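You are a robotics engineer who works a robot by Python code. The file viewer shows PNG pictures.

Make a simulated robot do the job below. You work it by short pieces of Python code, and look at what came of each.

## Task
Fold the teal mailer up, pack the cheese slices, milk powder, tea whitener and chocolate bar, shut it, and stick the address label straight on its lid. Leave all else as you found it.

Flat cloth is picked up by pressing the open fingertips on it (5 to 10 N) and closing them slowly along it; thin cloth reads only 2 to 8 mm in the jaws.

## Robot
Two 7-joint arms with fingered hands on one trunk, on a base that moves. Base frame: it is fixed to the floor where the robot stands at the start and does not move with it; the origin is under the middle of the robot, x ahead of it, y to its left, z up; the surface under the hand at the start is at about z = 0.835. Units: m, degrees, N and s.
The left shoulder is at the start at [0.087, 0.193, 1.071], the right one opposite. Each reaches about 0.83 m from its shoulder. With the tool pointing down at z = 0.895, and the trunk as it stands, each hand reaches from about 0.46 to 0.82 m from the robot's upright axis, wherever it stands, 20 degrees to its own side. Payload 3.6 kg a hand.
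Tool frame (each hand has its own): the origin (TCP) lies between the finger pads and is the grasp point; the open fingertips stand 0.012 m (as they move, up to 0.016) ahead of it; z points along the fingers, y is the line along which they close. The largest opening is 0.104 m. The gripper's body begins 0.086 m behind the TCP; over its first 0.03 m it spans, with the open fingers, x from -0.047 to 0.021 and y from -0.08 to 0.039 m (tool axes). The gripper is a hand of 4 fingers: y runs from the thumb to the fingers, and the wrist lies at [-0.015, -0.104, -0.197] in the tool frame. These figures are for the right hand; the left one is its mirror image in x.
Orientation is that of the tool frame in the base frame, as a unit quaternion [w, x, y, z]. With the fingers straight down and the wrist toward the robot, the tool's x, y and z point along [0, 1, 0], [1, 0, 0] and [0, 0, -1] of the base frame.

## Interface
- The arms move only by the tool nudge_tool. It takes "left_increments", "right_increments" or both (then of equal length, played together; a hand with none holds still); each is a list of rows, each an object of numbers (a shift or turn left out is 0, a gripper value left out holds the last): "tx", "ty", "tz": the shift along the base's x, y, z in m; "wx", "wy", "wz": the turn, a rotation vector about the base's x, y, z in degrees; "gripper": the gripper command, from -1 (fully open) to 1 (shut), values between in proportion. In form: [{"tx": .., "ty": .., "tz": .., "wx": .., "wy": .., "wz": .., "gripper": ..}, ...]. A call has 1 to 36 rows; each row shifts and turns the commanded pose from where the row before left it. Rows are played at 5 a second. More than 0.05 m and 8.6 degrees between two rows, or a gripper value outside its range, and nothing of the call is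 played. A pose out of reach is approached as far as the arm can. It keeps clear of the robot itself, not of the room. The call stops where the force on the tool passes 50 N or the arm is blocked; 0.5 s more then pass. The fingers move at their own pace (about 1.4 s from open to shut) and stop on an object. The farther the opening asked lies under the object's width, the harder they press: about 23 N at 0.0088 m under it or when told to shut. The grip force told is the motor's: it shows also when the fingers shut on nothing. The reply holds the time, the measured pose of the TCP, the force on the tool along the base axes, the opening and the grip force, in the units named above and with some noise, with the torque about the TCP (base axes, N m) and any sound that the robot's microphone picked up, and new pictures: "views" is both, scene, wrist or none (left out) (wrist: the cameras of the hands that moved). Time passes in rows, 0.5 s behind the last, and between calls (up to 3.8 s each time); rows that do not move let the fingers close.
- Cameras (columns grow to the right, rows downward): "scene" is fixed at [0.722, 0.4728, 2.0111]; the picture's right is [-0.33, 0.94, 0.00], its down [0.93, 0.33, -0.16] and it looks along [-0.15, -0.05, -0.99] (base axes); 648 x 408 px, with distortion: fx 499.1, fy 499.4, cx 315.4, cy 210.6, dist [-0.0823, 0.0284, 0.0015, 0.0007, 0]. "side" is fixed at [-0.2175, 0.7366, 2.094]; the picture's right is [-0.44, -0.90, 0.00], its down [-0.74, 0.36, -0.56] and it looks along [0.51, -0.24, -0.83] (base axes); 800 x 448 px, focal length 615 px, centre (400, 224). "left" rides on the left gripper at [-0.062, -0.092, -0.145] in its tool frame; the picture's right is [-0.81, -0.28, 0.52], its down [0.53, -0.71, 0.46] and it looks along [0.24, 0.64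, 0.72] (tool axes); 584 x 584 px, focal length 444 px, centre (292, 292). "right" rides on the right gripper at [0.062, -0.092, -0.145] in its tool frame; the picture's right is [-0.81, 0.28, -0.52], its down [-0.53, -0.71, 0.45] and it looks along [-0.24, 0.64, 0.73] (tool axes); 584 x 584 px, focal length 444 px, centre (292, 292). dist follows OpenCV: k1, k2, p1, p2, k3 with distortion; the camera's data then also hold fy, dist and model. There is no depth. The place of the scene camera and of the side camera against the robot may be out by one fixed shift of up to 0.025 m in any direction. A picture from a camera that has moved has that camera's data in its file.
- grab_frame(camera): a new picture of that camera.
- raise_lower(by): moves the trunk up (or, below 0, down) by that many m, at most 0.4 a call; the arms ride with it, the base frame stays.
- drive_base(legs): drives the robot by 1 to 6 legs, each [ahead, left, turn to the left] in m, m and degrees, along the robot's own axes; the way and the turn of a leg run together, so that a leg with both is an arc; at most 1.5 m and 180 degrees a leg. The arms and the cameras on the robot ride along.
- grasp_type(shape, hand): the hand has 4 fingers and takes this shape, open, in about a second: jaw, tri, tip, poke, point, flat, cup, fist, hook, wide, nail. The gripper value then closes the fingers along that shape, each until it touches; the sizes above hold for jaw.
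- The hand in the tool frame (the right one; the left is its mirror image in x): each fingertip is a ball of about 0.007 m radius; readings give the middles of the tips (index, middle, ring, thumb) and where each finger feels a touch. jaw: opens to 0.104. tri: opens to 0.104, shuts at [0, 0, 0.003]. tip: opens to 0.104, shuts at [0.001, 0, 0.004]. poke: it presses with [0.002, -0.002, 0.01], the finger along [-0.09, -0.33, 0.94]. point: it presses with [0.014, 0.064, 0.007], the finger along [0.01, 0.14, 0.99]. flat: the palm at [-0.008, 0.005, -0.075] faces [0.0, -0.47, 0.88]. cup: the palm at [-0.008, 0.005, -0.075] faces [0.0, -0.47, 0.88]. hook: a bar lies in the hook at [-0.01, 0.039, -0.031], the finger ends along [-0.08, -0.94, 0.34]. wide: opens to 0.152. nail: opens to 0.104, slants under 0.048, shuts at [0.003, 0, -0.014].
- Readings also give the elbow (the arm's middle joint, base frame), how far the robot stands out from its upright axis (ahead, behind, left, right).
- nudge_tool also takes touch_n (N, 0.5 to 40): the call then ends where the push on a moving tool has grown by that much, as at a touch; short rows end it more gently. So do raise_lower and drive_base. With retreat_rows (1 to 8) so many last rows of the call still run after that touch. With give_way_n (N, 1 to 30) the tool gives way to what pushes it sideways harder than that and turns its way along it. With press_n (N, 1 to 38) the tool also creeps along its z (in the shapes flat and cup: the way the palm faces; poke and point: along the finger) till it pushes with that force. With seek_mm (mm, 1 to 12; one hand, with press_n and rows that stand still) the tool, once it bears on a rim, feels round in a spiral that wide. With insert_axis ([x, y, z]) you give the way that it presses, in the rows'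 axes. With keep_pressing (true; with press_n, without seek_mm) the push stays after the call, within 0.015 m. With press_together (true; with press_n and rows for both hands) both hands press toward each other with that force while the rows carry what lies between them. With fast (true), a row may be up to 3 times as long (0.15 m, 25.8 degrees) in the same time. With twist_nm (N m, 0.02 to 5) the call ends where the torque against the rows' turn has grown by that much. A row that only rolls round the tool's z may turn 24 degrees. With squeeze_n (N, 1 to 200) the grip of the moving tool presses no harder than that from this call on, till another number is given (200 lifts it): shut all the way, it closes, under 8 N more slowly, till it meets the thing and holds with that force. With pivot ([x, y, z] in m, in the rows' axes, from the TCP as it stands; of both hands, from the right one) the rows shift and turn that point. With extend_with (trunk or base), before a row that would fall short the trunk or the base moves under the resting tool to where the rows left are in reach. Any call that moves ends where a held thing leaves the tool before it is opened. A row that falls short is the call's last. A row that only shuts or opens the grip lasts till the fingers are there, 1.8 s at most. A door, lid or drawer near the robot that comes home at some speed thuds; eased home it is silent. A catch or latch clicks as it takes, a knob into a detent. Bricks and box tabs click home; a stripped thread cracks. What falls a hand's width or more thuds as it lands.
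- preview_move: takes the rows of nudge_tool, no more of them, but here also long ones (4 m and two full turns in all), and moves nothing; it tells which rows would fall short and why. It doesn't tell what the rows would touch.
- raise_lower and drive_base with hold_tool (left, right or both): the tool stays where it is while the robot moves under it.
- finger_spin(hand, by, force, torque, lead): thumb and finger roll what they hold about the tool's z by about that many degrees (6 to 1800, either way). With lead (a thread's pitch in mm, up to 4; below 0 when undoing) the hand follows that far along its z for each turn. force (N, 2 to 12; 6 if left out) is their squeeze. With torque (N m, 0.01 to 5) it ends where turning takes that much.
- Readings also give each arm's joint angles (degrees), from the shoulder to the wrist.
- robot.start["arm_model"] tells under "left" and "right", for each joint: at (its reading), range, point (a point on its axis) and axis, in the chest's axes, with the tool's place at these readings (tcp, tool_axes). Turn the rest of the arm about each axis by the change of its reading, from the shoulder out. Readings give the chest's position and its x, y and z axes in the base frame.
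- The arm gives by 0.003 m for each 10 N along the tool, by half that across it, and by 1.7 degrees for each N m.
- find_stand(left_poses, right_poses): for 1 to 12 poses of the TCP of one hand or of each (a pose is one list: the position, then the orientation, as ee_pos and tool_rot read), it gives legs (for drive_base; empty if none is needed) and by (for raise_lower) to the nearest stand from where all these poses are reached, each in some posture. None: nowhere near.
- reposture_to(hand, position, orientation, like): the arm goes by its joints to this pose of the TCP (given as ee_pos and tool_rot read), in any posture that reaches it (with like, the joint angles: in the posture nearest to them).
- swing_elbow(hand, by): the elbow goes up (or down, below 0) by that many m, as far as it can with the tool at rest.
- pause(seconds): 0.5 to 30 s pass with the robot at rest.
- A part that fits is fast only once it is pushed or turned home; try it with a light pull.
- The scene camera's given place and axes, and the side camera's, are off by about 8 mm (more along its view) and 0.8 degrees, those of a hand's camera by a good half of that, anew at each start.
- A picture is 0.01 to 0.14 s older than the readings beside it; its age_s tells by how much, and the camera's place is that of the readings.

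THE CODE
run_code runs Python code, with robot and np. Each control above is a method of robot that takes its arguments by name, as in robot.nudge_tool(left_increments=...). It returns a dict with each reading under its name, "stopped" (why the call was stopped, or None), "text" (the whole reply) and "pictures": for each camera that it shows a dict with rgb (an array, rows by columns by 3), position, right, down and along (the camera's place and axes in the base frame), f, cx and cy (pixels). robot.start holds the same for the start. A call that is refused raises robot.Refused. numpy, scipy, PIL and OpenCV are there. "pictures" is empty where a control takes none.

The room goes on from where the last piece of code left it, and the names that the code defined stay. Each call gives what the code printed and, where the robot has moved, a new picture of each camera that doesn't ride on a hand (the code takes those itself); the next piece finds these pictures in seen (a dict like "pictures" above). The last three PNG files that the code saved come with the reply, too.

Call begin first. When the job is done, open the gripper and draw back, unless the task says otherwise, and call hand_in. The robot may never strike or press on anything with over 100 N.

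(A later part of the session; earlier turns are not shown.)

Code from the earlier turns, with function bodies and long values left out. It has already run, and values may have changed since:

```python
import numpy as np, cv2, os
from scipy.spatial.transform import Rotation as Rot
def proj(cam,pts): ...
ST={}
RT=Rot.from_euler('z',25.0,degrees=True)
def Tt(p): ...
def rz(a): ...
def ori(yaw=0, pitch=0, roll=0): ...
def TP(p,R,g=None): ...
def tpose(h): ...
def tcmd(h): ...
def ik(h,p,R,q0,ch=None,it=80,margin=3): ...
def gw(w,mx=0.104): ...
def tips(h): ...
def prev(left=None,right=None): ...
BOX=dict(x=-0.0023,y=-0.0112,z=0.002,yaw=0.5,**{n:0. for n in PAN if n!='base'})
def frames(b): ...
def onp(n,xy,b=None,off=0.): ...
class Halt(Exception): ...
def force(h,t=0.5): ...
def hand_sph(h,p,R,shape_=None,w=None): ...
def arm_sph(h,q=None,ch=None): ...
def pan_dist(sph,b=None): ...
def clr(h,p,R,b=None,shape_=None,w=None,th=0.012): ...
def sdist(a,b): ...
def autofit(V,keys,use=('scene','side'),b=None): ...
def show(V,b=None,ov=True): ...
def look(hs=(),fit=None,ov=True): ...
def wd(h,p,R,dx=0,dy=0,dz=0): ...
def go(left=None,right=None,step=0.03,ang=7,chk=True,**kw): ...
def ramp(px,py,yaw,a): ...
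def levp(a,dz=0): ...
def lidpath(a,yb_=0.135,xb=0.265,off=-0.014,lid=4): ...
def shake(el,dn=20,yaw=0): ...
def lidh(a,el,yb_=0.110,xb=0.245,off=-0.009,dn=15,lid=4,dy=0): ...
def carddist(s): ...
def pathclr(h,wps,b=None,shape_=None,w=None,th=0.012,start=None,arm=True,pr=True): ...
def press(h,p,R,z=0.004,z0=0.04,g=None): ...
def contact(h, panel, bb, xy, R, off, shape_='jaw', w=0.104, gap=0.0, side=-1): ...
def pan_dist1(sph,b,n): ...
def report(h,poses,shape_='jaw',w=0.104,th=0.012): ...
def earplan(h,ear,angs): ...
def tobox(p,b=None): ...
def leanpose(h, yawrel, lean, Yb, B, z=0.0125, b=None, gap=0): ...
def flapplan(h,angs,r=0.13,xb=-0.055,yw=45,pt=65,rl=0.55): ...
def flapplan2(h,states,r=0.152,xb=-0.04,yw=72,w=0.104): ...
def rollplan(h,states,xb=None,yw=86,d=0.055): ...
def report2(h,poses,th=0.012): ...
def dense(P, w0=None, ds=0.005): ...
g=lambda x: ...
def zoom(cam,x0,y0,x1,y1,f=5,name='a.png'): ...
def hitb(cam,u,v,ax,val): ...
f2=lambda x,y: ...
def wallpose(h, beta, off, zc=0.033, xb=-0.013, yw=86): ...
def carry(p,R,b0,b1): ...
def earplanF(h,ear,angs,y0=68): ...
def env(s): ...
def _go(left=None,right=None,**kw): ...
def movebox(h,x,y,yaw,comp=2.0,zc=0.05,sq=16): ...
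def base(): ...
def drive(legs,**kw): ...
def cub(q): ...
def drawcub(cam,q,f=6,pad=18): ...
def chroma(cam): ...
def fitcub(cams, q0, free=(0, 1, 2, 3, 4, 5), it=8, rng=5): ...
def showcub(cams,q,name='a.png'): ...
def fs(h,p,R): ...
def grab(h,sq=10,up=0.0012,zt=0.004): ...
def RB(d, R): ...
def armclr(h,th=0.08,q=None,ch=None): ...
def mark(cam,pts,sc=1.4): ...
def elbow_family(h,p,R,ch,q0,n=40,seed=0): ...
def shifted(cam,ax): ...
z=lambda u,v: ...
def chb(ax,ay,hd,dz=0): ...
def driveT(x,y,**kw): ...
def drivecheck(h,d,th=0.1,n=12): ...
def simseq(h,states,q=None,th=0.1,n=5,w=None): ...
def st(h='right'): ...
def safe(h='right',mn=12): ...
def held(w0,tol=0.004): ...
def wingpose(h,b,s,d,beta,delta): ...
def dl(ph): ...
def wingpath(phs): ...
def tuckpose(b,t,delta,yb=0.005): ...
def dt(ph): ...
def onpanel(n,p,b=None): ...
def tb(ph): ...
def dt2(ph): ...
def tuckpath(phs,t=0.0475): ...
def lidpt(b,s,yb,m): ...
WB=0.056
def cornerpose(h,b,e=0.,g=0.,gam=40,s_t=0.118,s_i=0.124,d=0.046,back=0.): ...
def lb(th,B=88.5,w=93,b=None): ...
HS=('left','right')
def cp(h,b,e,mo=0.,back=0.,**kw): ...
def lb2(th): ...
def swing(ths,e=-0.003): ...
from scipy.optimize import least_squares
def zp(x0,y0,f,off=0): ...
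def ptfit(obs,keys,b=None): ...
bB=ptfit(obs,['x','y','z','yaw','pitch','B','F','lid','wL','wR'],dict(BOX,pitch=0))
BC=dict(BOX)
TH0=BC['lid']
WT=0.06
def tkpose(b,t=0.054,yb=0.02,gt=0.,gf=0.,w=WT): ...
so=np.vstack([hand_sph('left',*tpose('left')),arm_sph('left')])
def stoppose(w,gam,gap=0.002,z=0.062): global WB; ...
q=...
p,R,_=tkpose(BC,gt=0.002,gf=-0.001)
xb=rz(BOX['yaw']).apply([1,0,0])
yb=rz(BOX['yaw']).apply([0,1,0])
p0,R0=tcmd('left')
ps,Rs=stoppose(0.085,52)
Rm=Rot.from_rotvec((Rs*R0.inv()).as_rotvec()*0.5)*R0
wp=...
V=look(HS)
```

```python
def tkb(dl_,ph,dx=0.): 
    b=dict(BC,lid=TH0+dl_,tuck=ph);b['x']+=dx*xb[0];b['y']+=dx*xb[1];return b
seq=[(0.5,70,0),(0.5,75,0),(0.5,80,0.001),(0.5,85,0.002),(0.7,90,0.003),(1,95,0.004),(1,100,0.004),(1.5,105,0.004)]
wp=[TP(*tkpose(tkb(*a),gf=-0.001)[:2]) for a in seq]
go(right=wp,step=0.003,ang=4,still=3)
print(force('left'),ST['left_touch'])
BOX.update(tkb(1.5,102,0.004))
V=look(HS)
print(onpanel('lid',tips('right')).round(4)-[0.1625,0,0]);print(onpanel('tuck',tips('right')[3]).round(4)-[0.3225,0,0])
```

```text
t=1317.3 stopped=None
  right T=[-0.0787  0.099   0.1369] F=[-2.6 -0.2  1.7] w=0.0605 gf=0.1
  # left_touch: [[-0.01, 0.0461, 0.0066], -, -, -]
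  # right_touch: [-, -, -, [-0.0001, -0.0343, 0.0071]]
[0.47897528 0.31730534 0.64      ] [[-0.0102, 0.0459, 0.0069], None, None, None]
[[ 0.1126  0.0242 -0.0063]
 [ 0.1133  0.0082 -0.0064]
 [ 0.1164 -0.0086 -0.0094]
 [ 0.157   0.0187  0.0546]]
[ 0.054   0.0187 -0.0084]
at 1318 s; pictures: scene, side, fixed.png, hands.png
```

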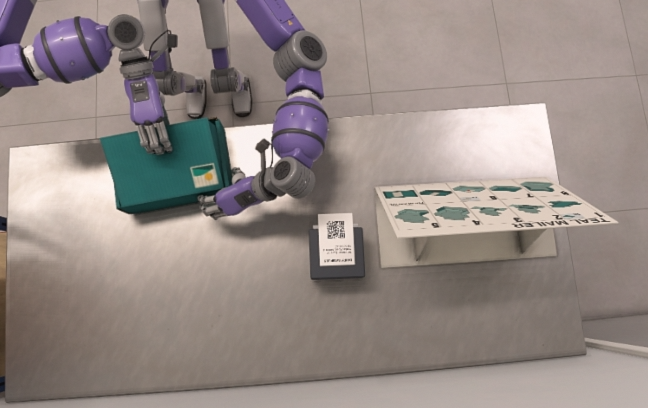

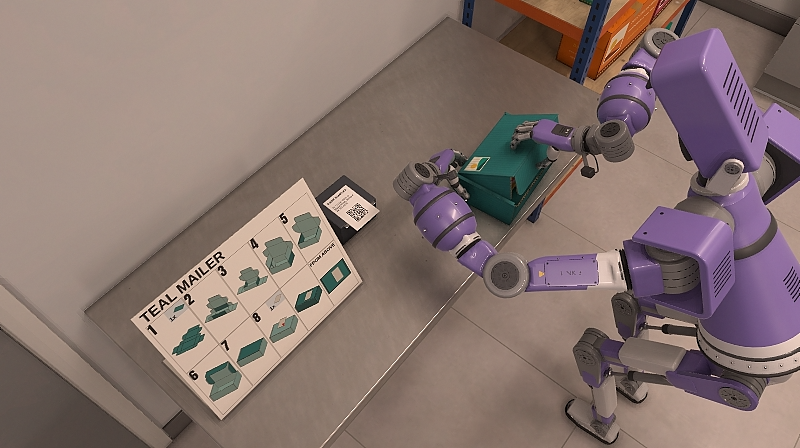

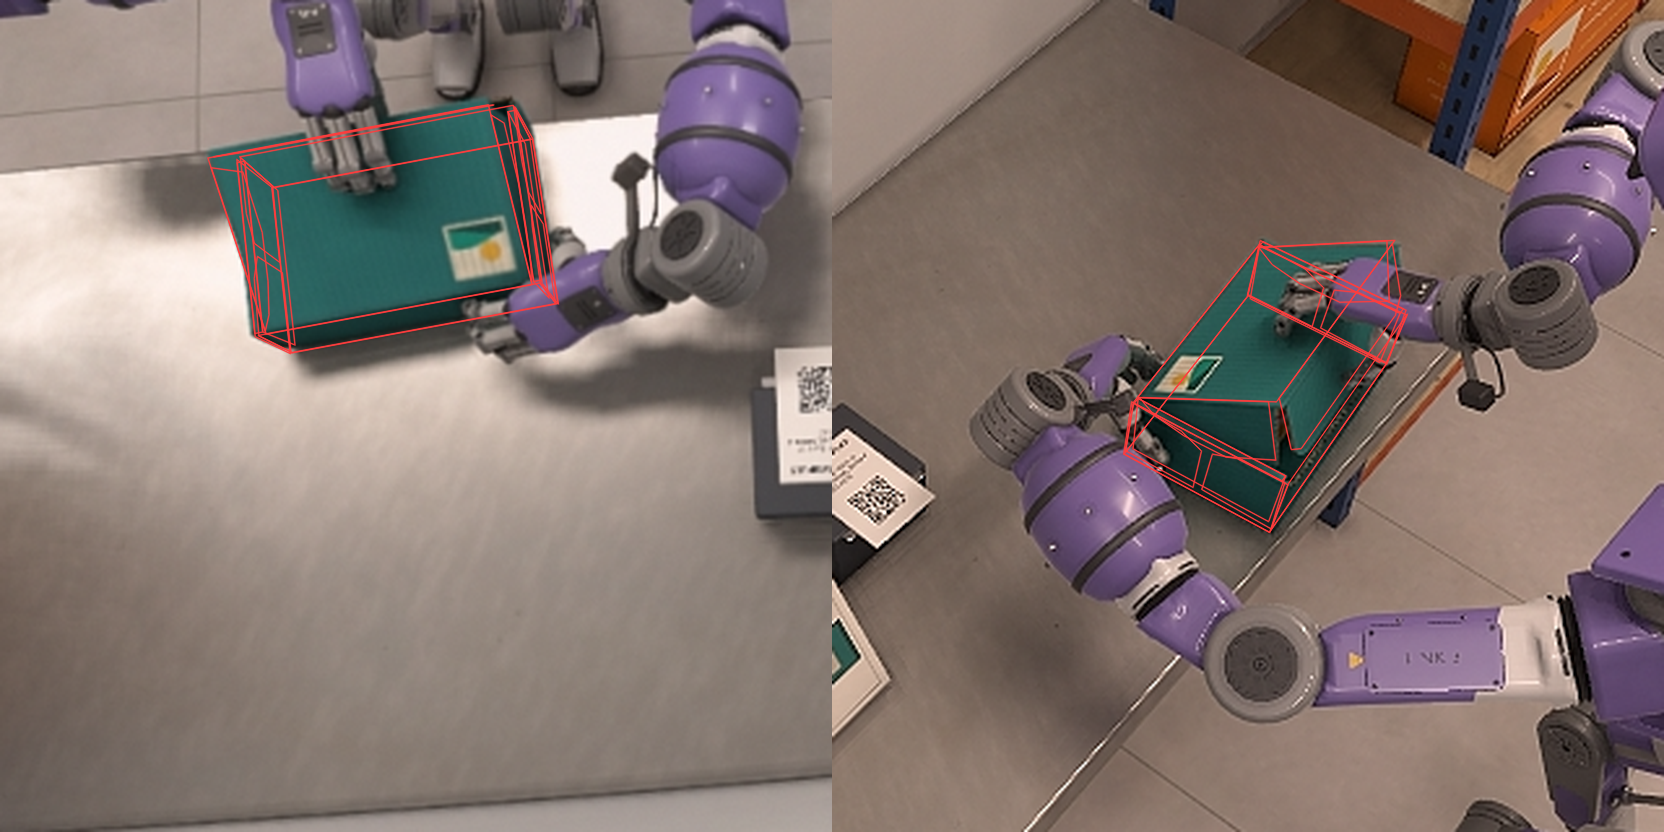

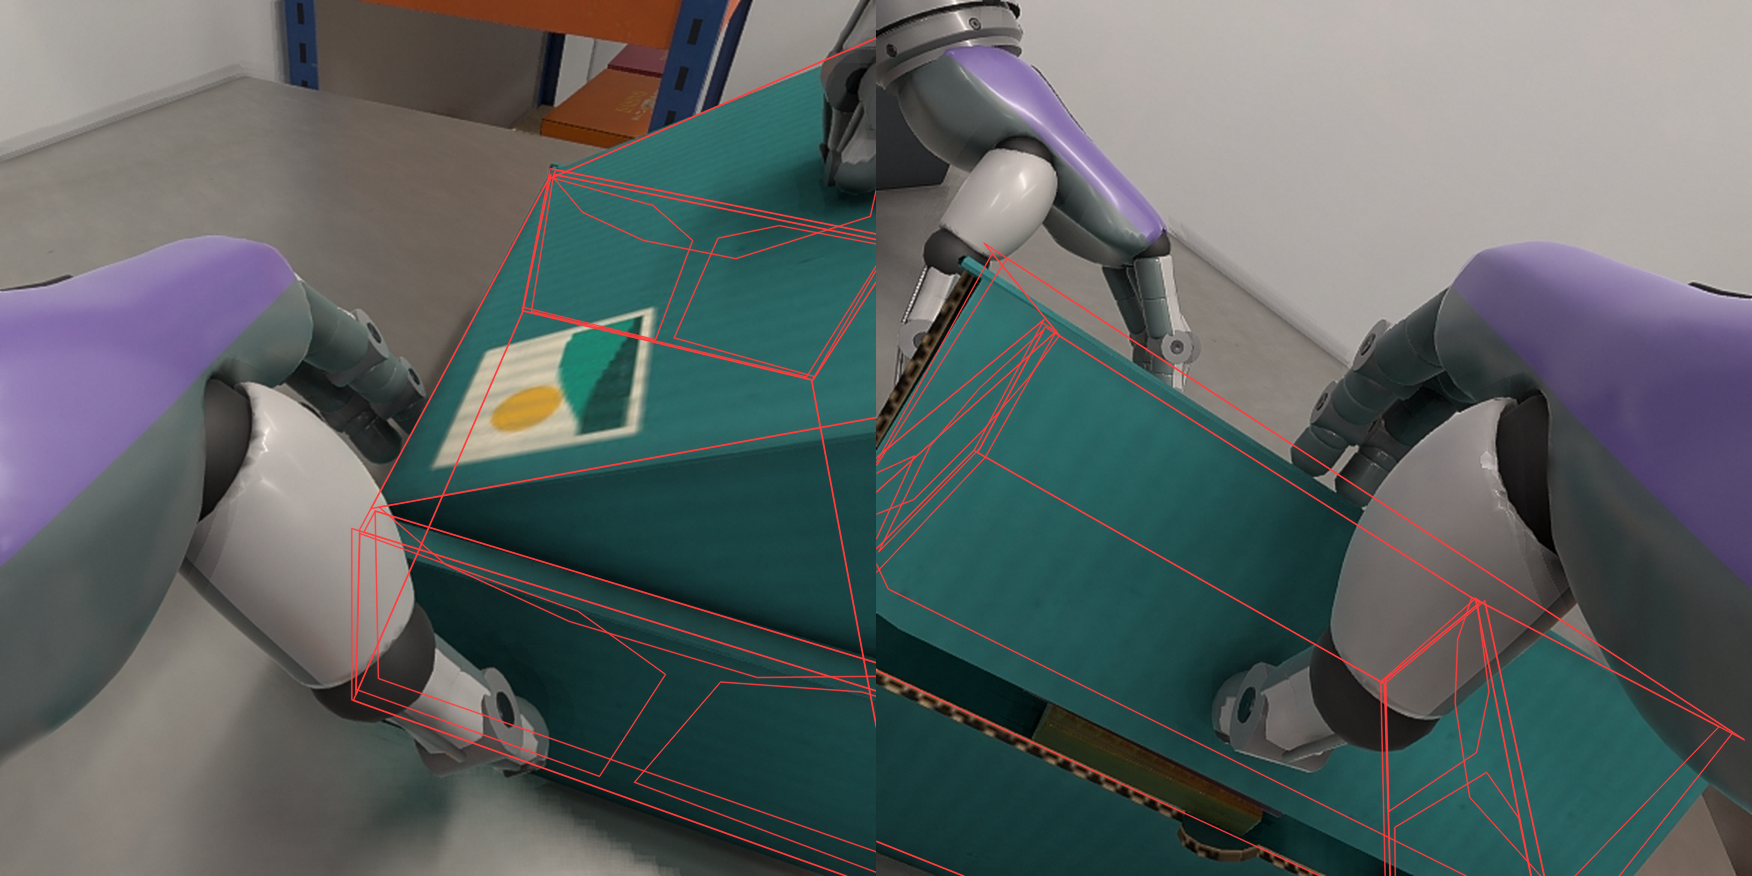

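```python
cr=V['right'];z15=zp(0,0,1.5,876)
def edge_res(b):
    out=[]
    for n,xy0,xy1,off,pts in[('tuck',(0.3975,0.09),(0.3975,-0.09),-0.0015,[(950,655),(1100,728),(1300,826)]),('lid',(0.3225,0.1),(0.3225,-0.1),-0.002,[(1050,303),(1250,430)]),('F',(-0.1625,0.1),(-0.1625,-0.1),0,[(900,691),(1100,782),(1290,868)])]:
        a,c=proj(cr,[onp(n,xy0,b,off),onp(n,xy1,b,off)]);d=(c-a)/np.linalg.norm(c-a)
        out+=[float(np.cross(np.r_[d,0],np.r_[np.array(z15(*p))-a,0])[2]) for p in pts]
    return np.array(out)
th=tips('right')[3]
def f(x):
    b=tkb(x[0],x[1],0.001);b['F']=x[2];return np.r_[edge_res(b),(onpanel('tuck',th,b)[2]+0.0085)*1000]
s=least_squares(f,[3,104,87.5]);print(s.x,f(s.x).round(1))
b=tkb(s.x[0],s.x[1],0.001);b['F']=s.x[2];BOX.update(b)
b0=dict(b,pitch=0,z=0)
print('tip',tobox(onp('tuck',(0.3975,0),b),b0).round(4),'rim',tobox(onp('F',(-0.1625,0),b),b0).round(4),'hinge',tobox(onp('lid',(0.1625,0),b),b0).round(4))
for d_ in(2,4,6,8,10): print(d_,tobox(onp('tuck',(0.3975,0),dict(b,lid=b['lid']+d_)),b0).round(4),tobox(onp('tuck',(0.3225+0.054,0),dict(b,lid=b['lid']+d_),-0.0085),b0).round(4))
show(V)
```

```text
[  2.74574058 100.95114008  88.38458412] [-0.1  0.3  1.2  0.1 -1.2  0.6  0.  -0.8  3.4]
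tip [-0.0837  0.      0.0939] rim [-0.0855  0.      0.0766] hinge [ 0.0791 -0.      0.0802]
2 [-0.084   0.      0.0882] [-0.0854  0.      0.1109]
4 [-0.0842  0.      0.0825] [-0.0863 -0.      0.1051]
6 [-0.0842  0.      0.0768] [-0.0871 -0.      0.0993]
8 [-0.084   0.      0.0711] [-0.0877  0.      0.0935]
10 [-0.0836  0.      0.0655] [-0.088   0.      0.0877]
at 1318 s; pictures: fixed.png, hands.png
```

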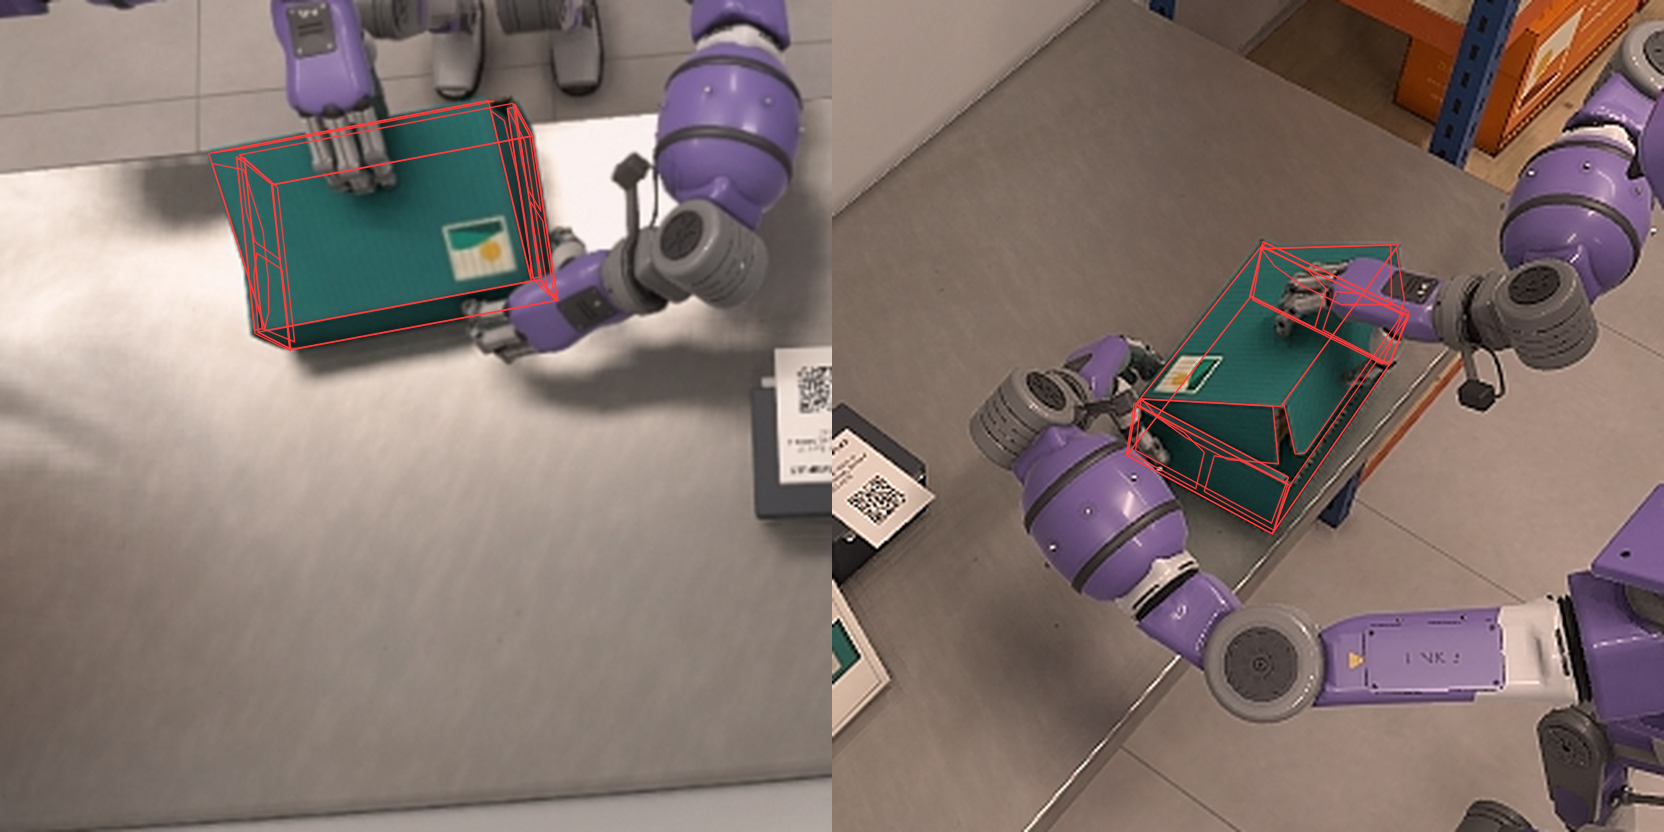

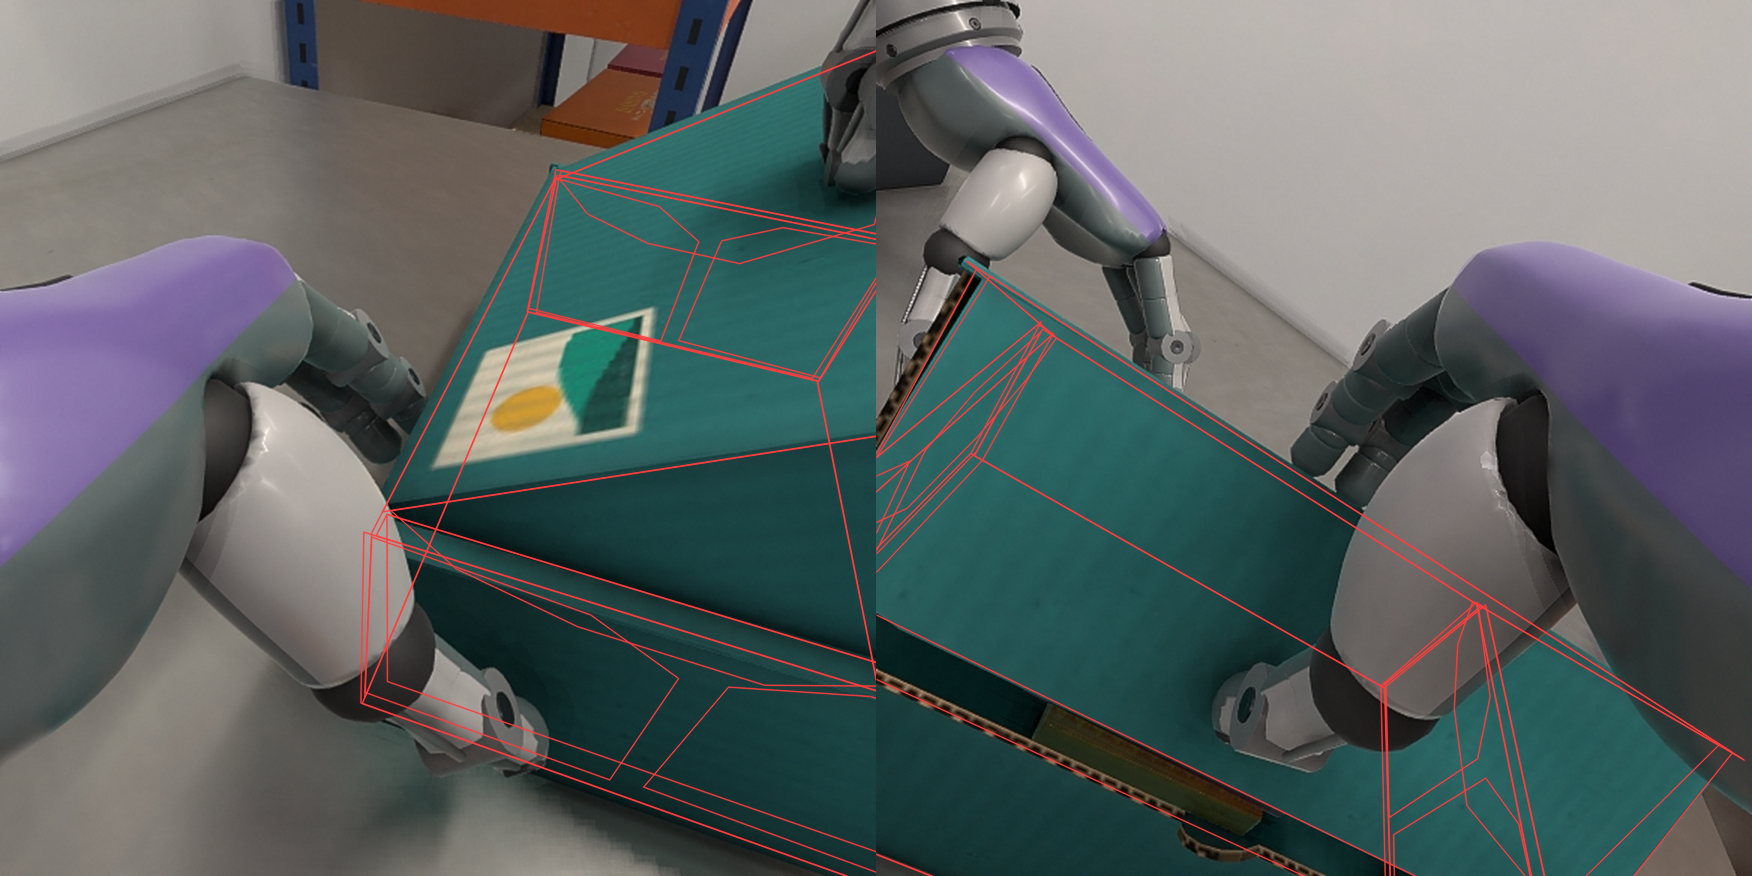

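```python
seq=[(1.7,108,0.004),(2,111,0.004),(4,111,0.004),(6,111,0.004),(8,111,0.004),(10,111,0.004)]
for a in seq:
    p,R,_=tkpose(tkb(*a),gf=-0.001);print(a,tobox(p+R.apply([0,-WT/2-0.008,0.0035]),b0).round(4))
print(tobox(tips('right')[3],b0).round(4))
wp=[TP(*tkpose(tkb(*a),gf=-0.001)[:2]) for a in seq]
go(right=wp[:2],step=0.003,ang=4,still=1,quiet=True)
go(right=wp[2:],step=0.002,ang=4,still=2,touch_n=5)
print(force('left'),ST['left_touch'],tobox(tips('right')[3],b0).round(4))
BOX.update(tkb(11,107,0.001))
V=look(HS,ov=False)
```

```text
(1.7, 108, 0.004) [-0.0752  0.02    0.1167]
(2, 111, 0.004) [-0.0727  0.02    0.1147]
(4, 111, 0.004) [-0.0739  0.02    0.1093]
(6, 111, 0.004) [-0.0748  0.02    0.1039]
(8, 111, 0.004) [-0.0755  0.02    0.0984]
(10, 111, 0.004) [-0.076   0.02    0.0929]
[-0.0794  0.0187  0.1196]
t=1322.4 stopped=None
  right T=[-0.0798  0.1007  0.1147] F=[-2.  -0.3  2.1] w=0.0595 gf=0.1
  # left_touch: [[-0.0094, 0.0458, 0.0072], -, -, -]
  # right_touch: [-, [-0.0107, 0.0315, 0.0074], -, [0.0, -0.0323, 0.0062]]
[ 1.02886708 -0.159789   -0.41      ] [[-0.0093, 0.0454, 0.0064], None, None, None] [-0.0786  0.0198  0.092 ]
at 1323 s; pictures: scene, side, fixed.png, hands.png
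```

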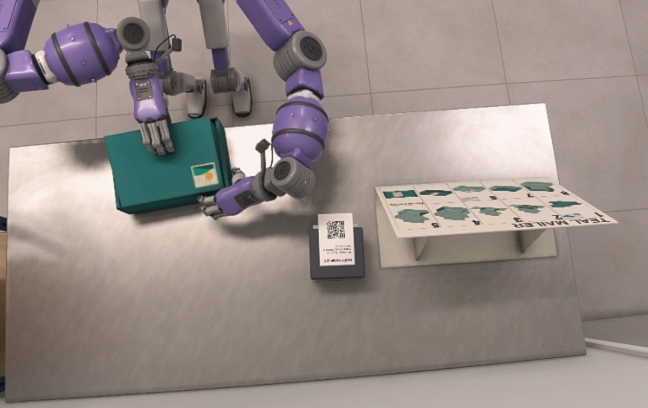

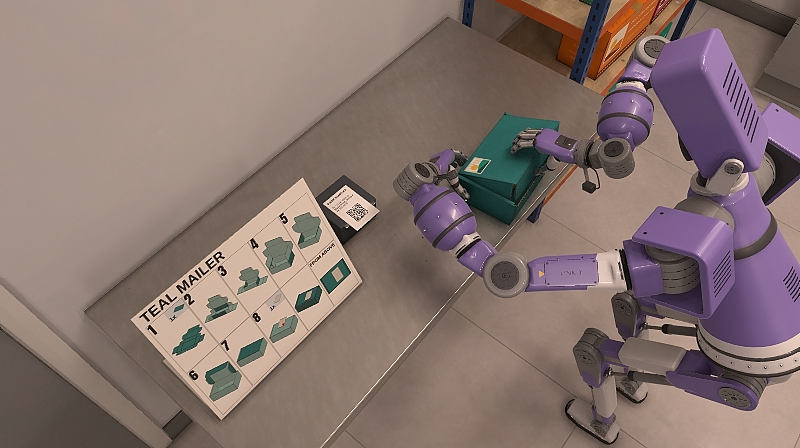

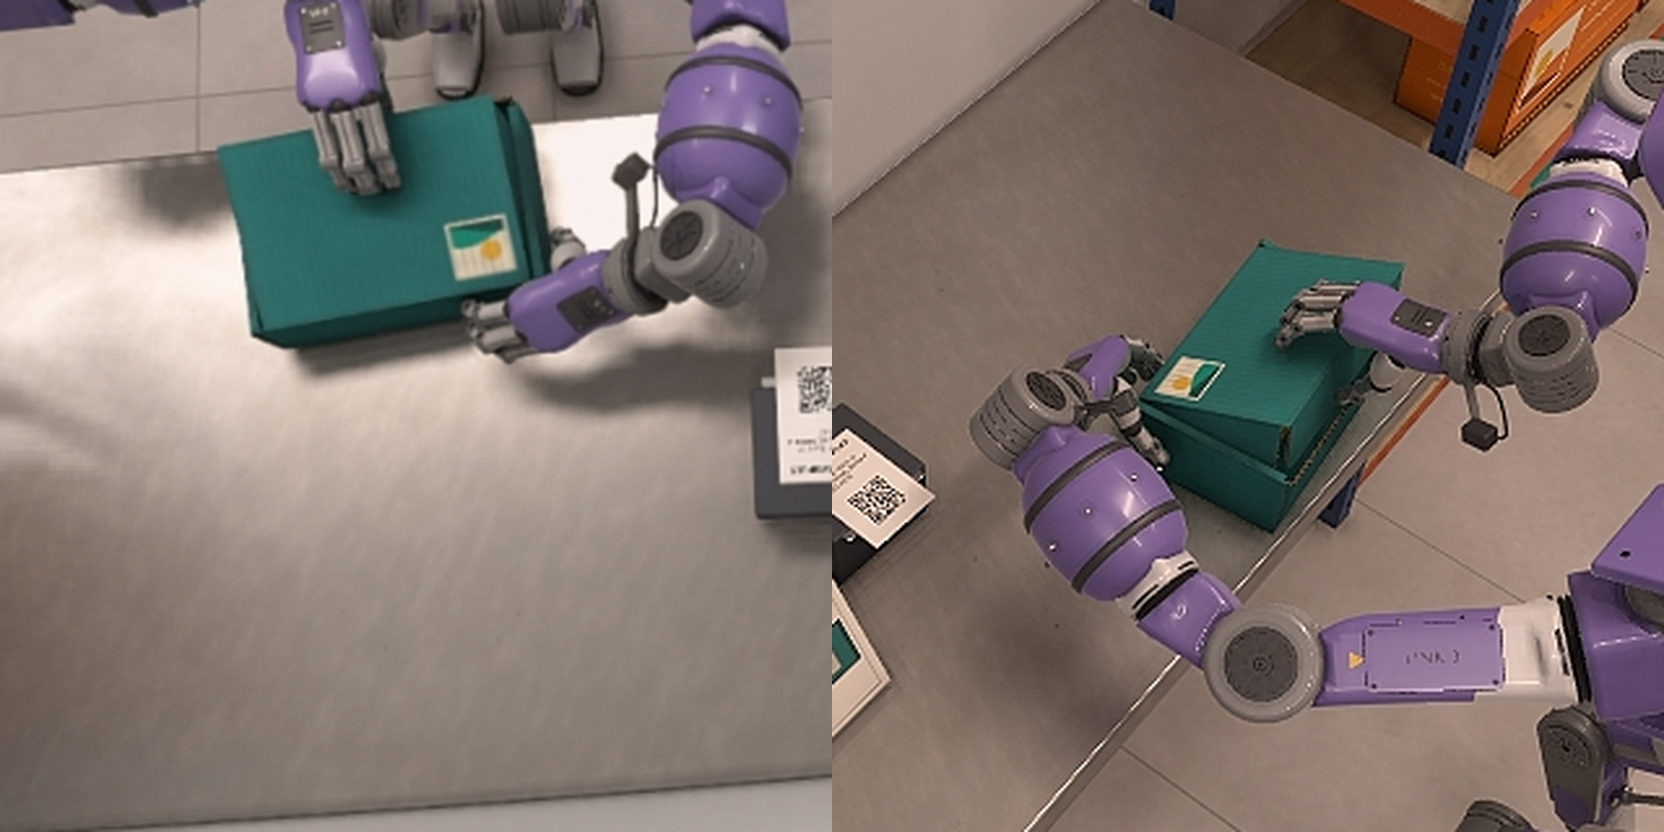

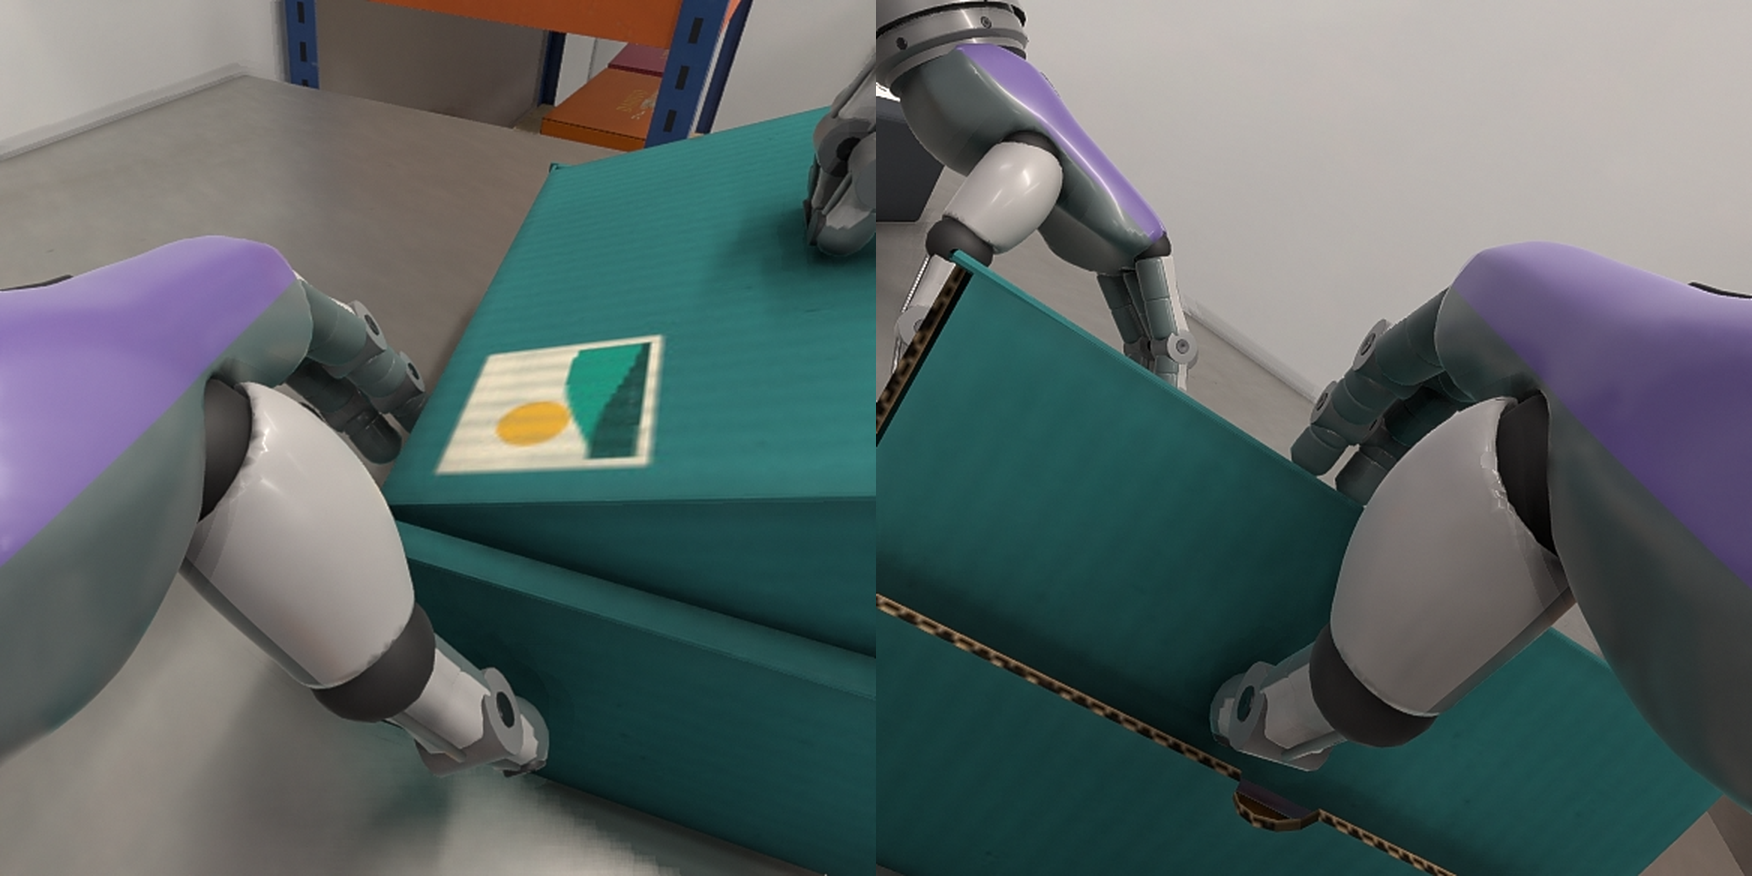

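```python
def fpose(b,s,al,yb=0.02,gf=-0.001,w=WT):
    R=rz(b['yaw'])*ori(0,al);return onp('lid',(0.1625+s,yb),b,off=-(0.0088+gf))-R.apply([0,w/2+0.0075,0.0035]),R
p,R,s_=tkpose(tkb(10,111,0.004),gf=-0.001);al0=np.degrees(np.arcsin(R.apply([0,1,0])[2]));print(s_,al0,fpose(tkb(10,111,0.004),s_,al0)[0],p)
seq=[(10.7,al0-5),(11.5,al0-11),(12.5,al0-17),(14,24),(17,20),(20,17),(23,14),(26,12)]
wp=[TP(*fpose(tkb(d_,100,0.003),s_+0.003,al)) for d_,al in seq]
for (d_,al),a in zip(seq,wp): print(d_,clr('right',Tt(a[0]),RT.inv()*a[1],tkb(d_,100-0.3*(d_-10),0.001),'jaw',WT,0.012),end='; ')
r=go(right=wp,step=0.003,ang=4,still=2)
print(force('left'),ST['left_touch'])
BOX.update(tkb(27,95,0.001))
V=look(HS,ov=False)
```

```text
0.10545660092918156 30.190003485966535 [-0.07825889  0.10034815  0.11498646] [-0.07825889  0.10034815  0.11498646]
10.7 {'lid': -1, 'tuck': -5}; 11.5 {'lid': 0, 'tuck': 0}; 12.5 {'lid': 0, 'tuck': 4}; 14 {'F': 11, 'lid': -1, 'tuck': -2}; 17 {'F': 11, 'lid': -1, 'tuck': 2}; 20 {'F': 10, 'lid': -1, 'tuck': 5}; 23 {'F': 10, 'lid': -1, 'tuck': 7}; 26 {'F': 8, 'lid': -1, 'tuck': 9}; t=1327.3 stopped=None
  right T=[-0.0968  0.0994  0.0987] F=[1.3 0.  2.8] w=0.0598 gf=0.0
  # right_touch: [-, [-0.0097, 0.0367, 0.0117], -, -]
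[ 0.30616609  0.41995515 -0.1       ] [[-0.0093, 0.0454, 0.0064], None, None, None]
at 1328 s; pictures: scene, side, fixed.png, hands.png
```

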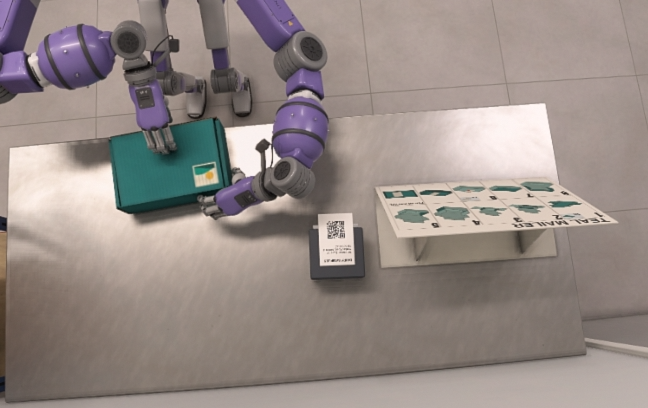

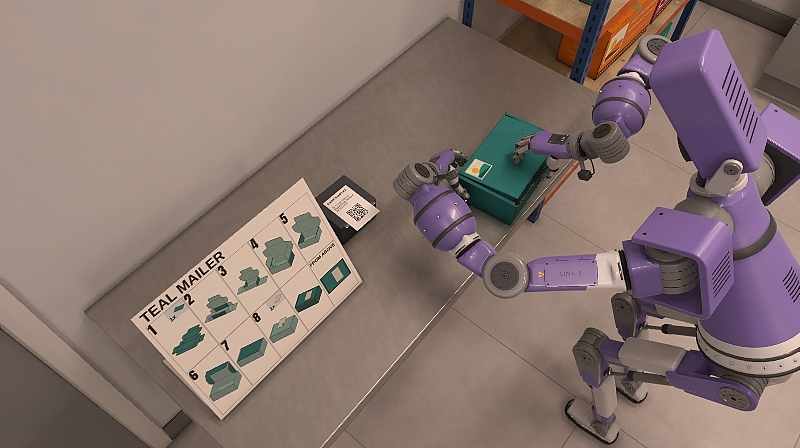

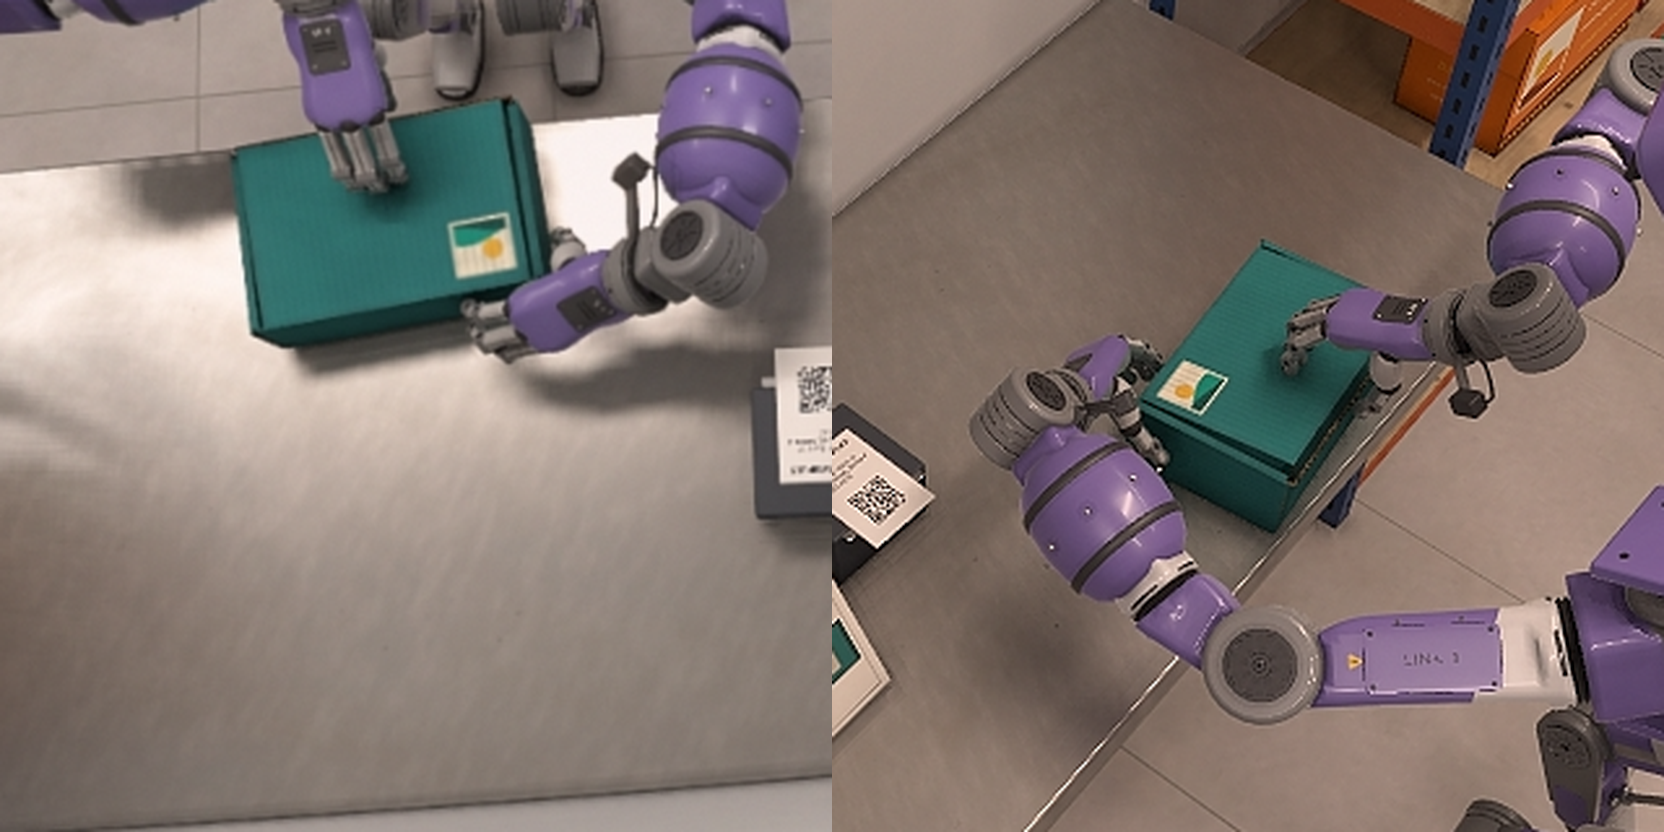

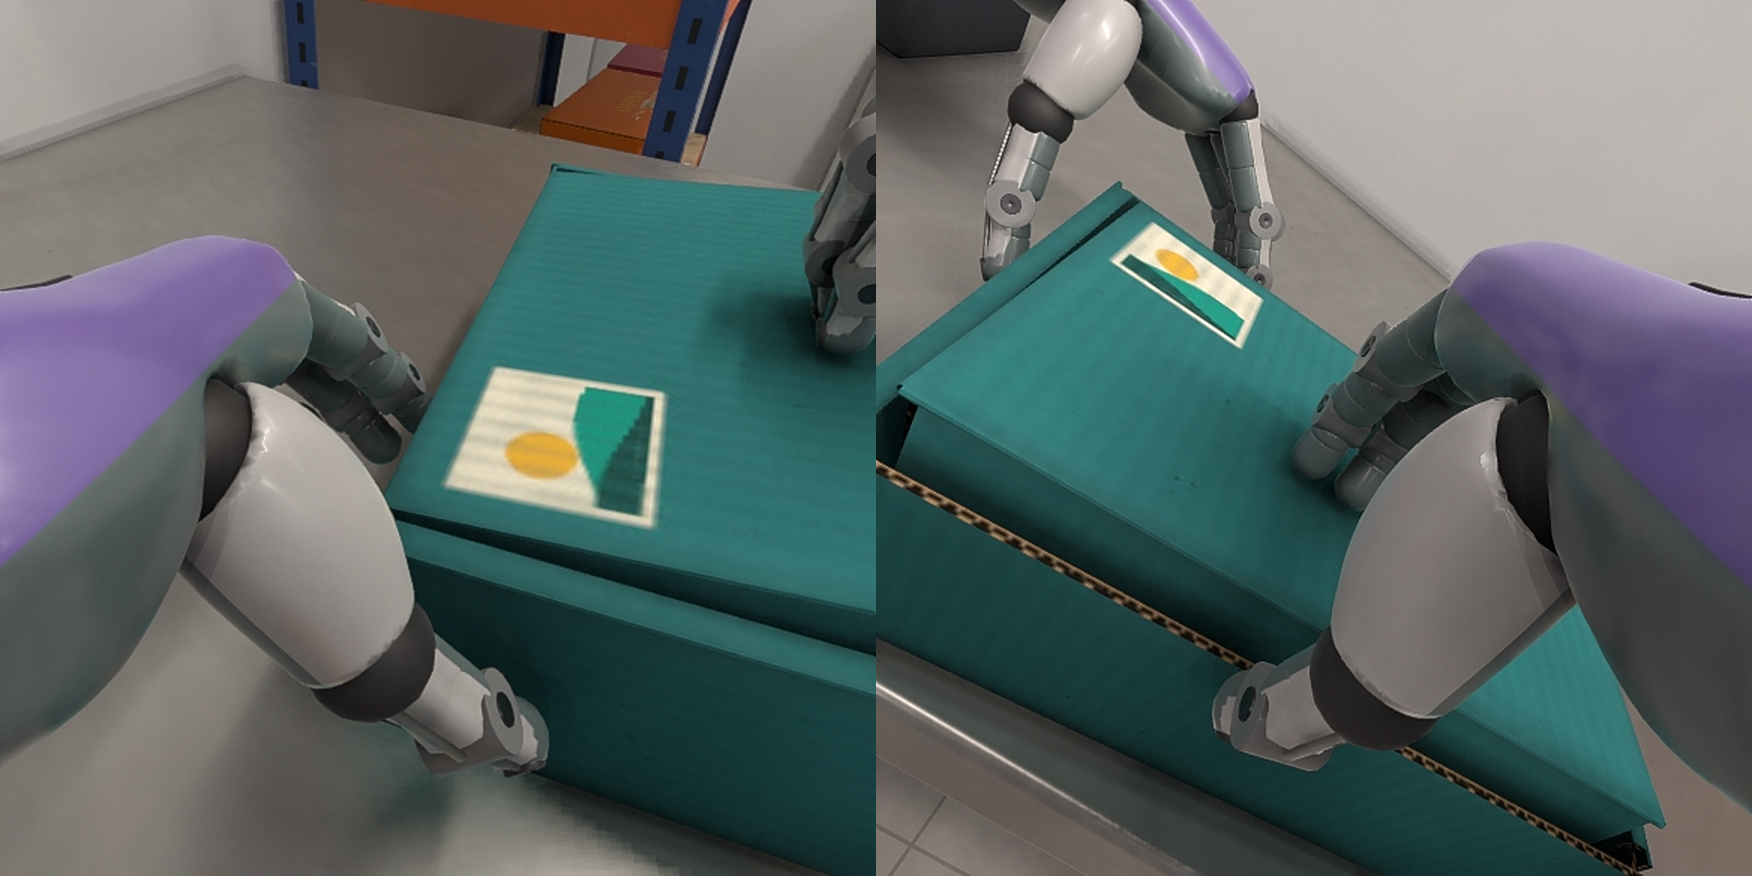

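```python
p,R=tcmd('right')
r=go(right=TP(p+[0,0,-0.022]-xb*0.001,R),step=0.0015,touch_n=7,still=2)
print(tips('right').round(4),force('right'),force('left'))
V=look(HS,ov=False)
```

```text
t=1331.2 stopped=stopped in row 14 (right hand): the force on the tool changed by as much as was asked; the commanded pose now lies on the row's line, as far along as the tool got
  right T=[-0.0968  0.0982  0.0838] F=[-0.8  0.4  3.2] w=0.0604 gf=0.0
  # right_touch: [-, [-0.0091, 0.0375, 0.0121], -, -]
  # stopped in row 14 (right hand): the force on the tool changed by as much as was asked; the commanded pose now lies on the row's line, as far along as the tool got
[[-0.06    0.107   0.0875]
 [-0.0585  0.0911  0.088 ]
 [-0.0573  0.0747  0.0916]
 [-0.1327  0.0947  0.0727]] [-0.60031315 -0.62483927  3.31      ] [ 0.31828273  0.30396727 -0.34      ]
at 1332 s; pictures: scene, side, fixed.png, hands.png
```

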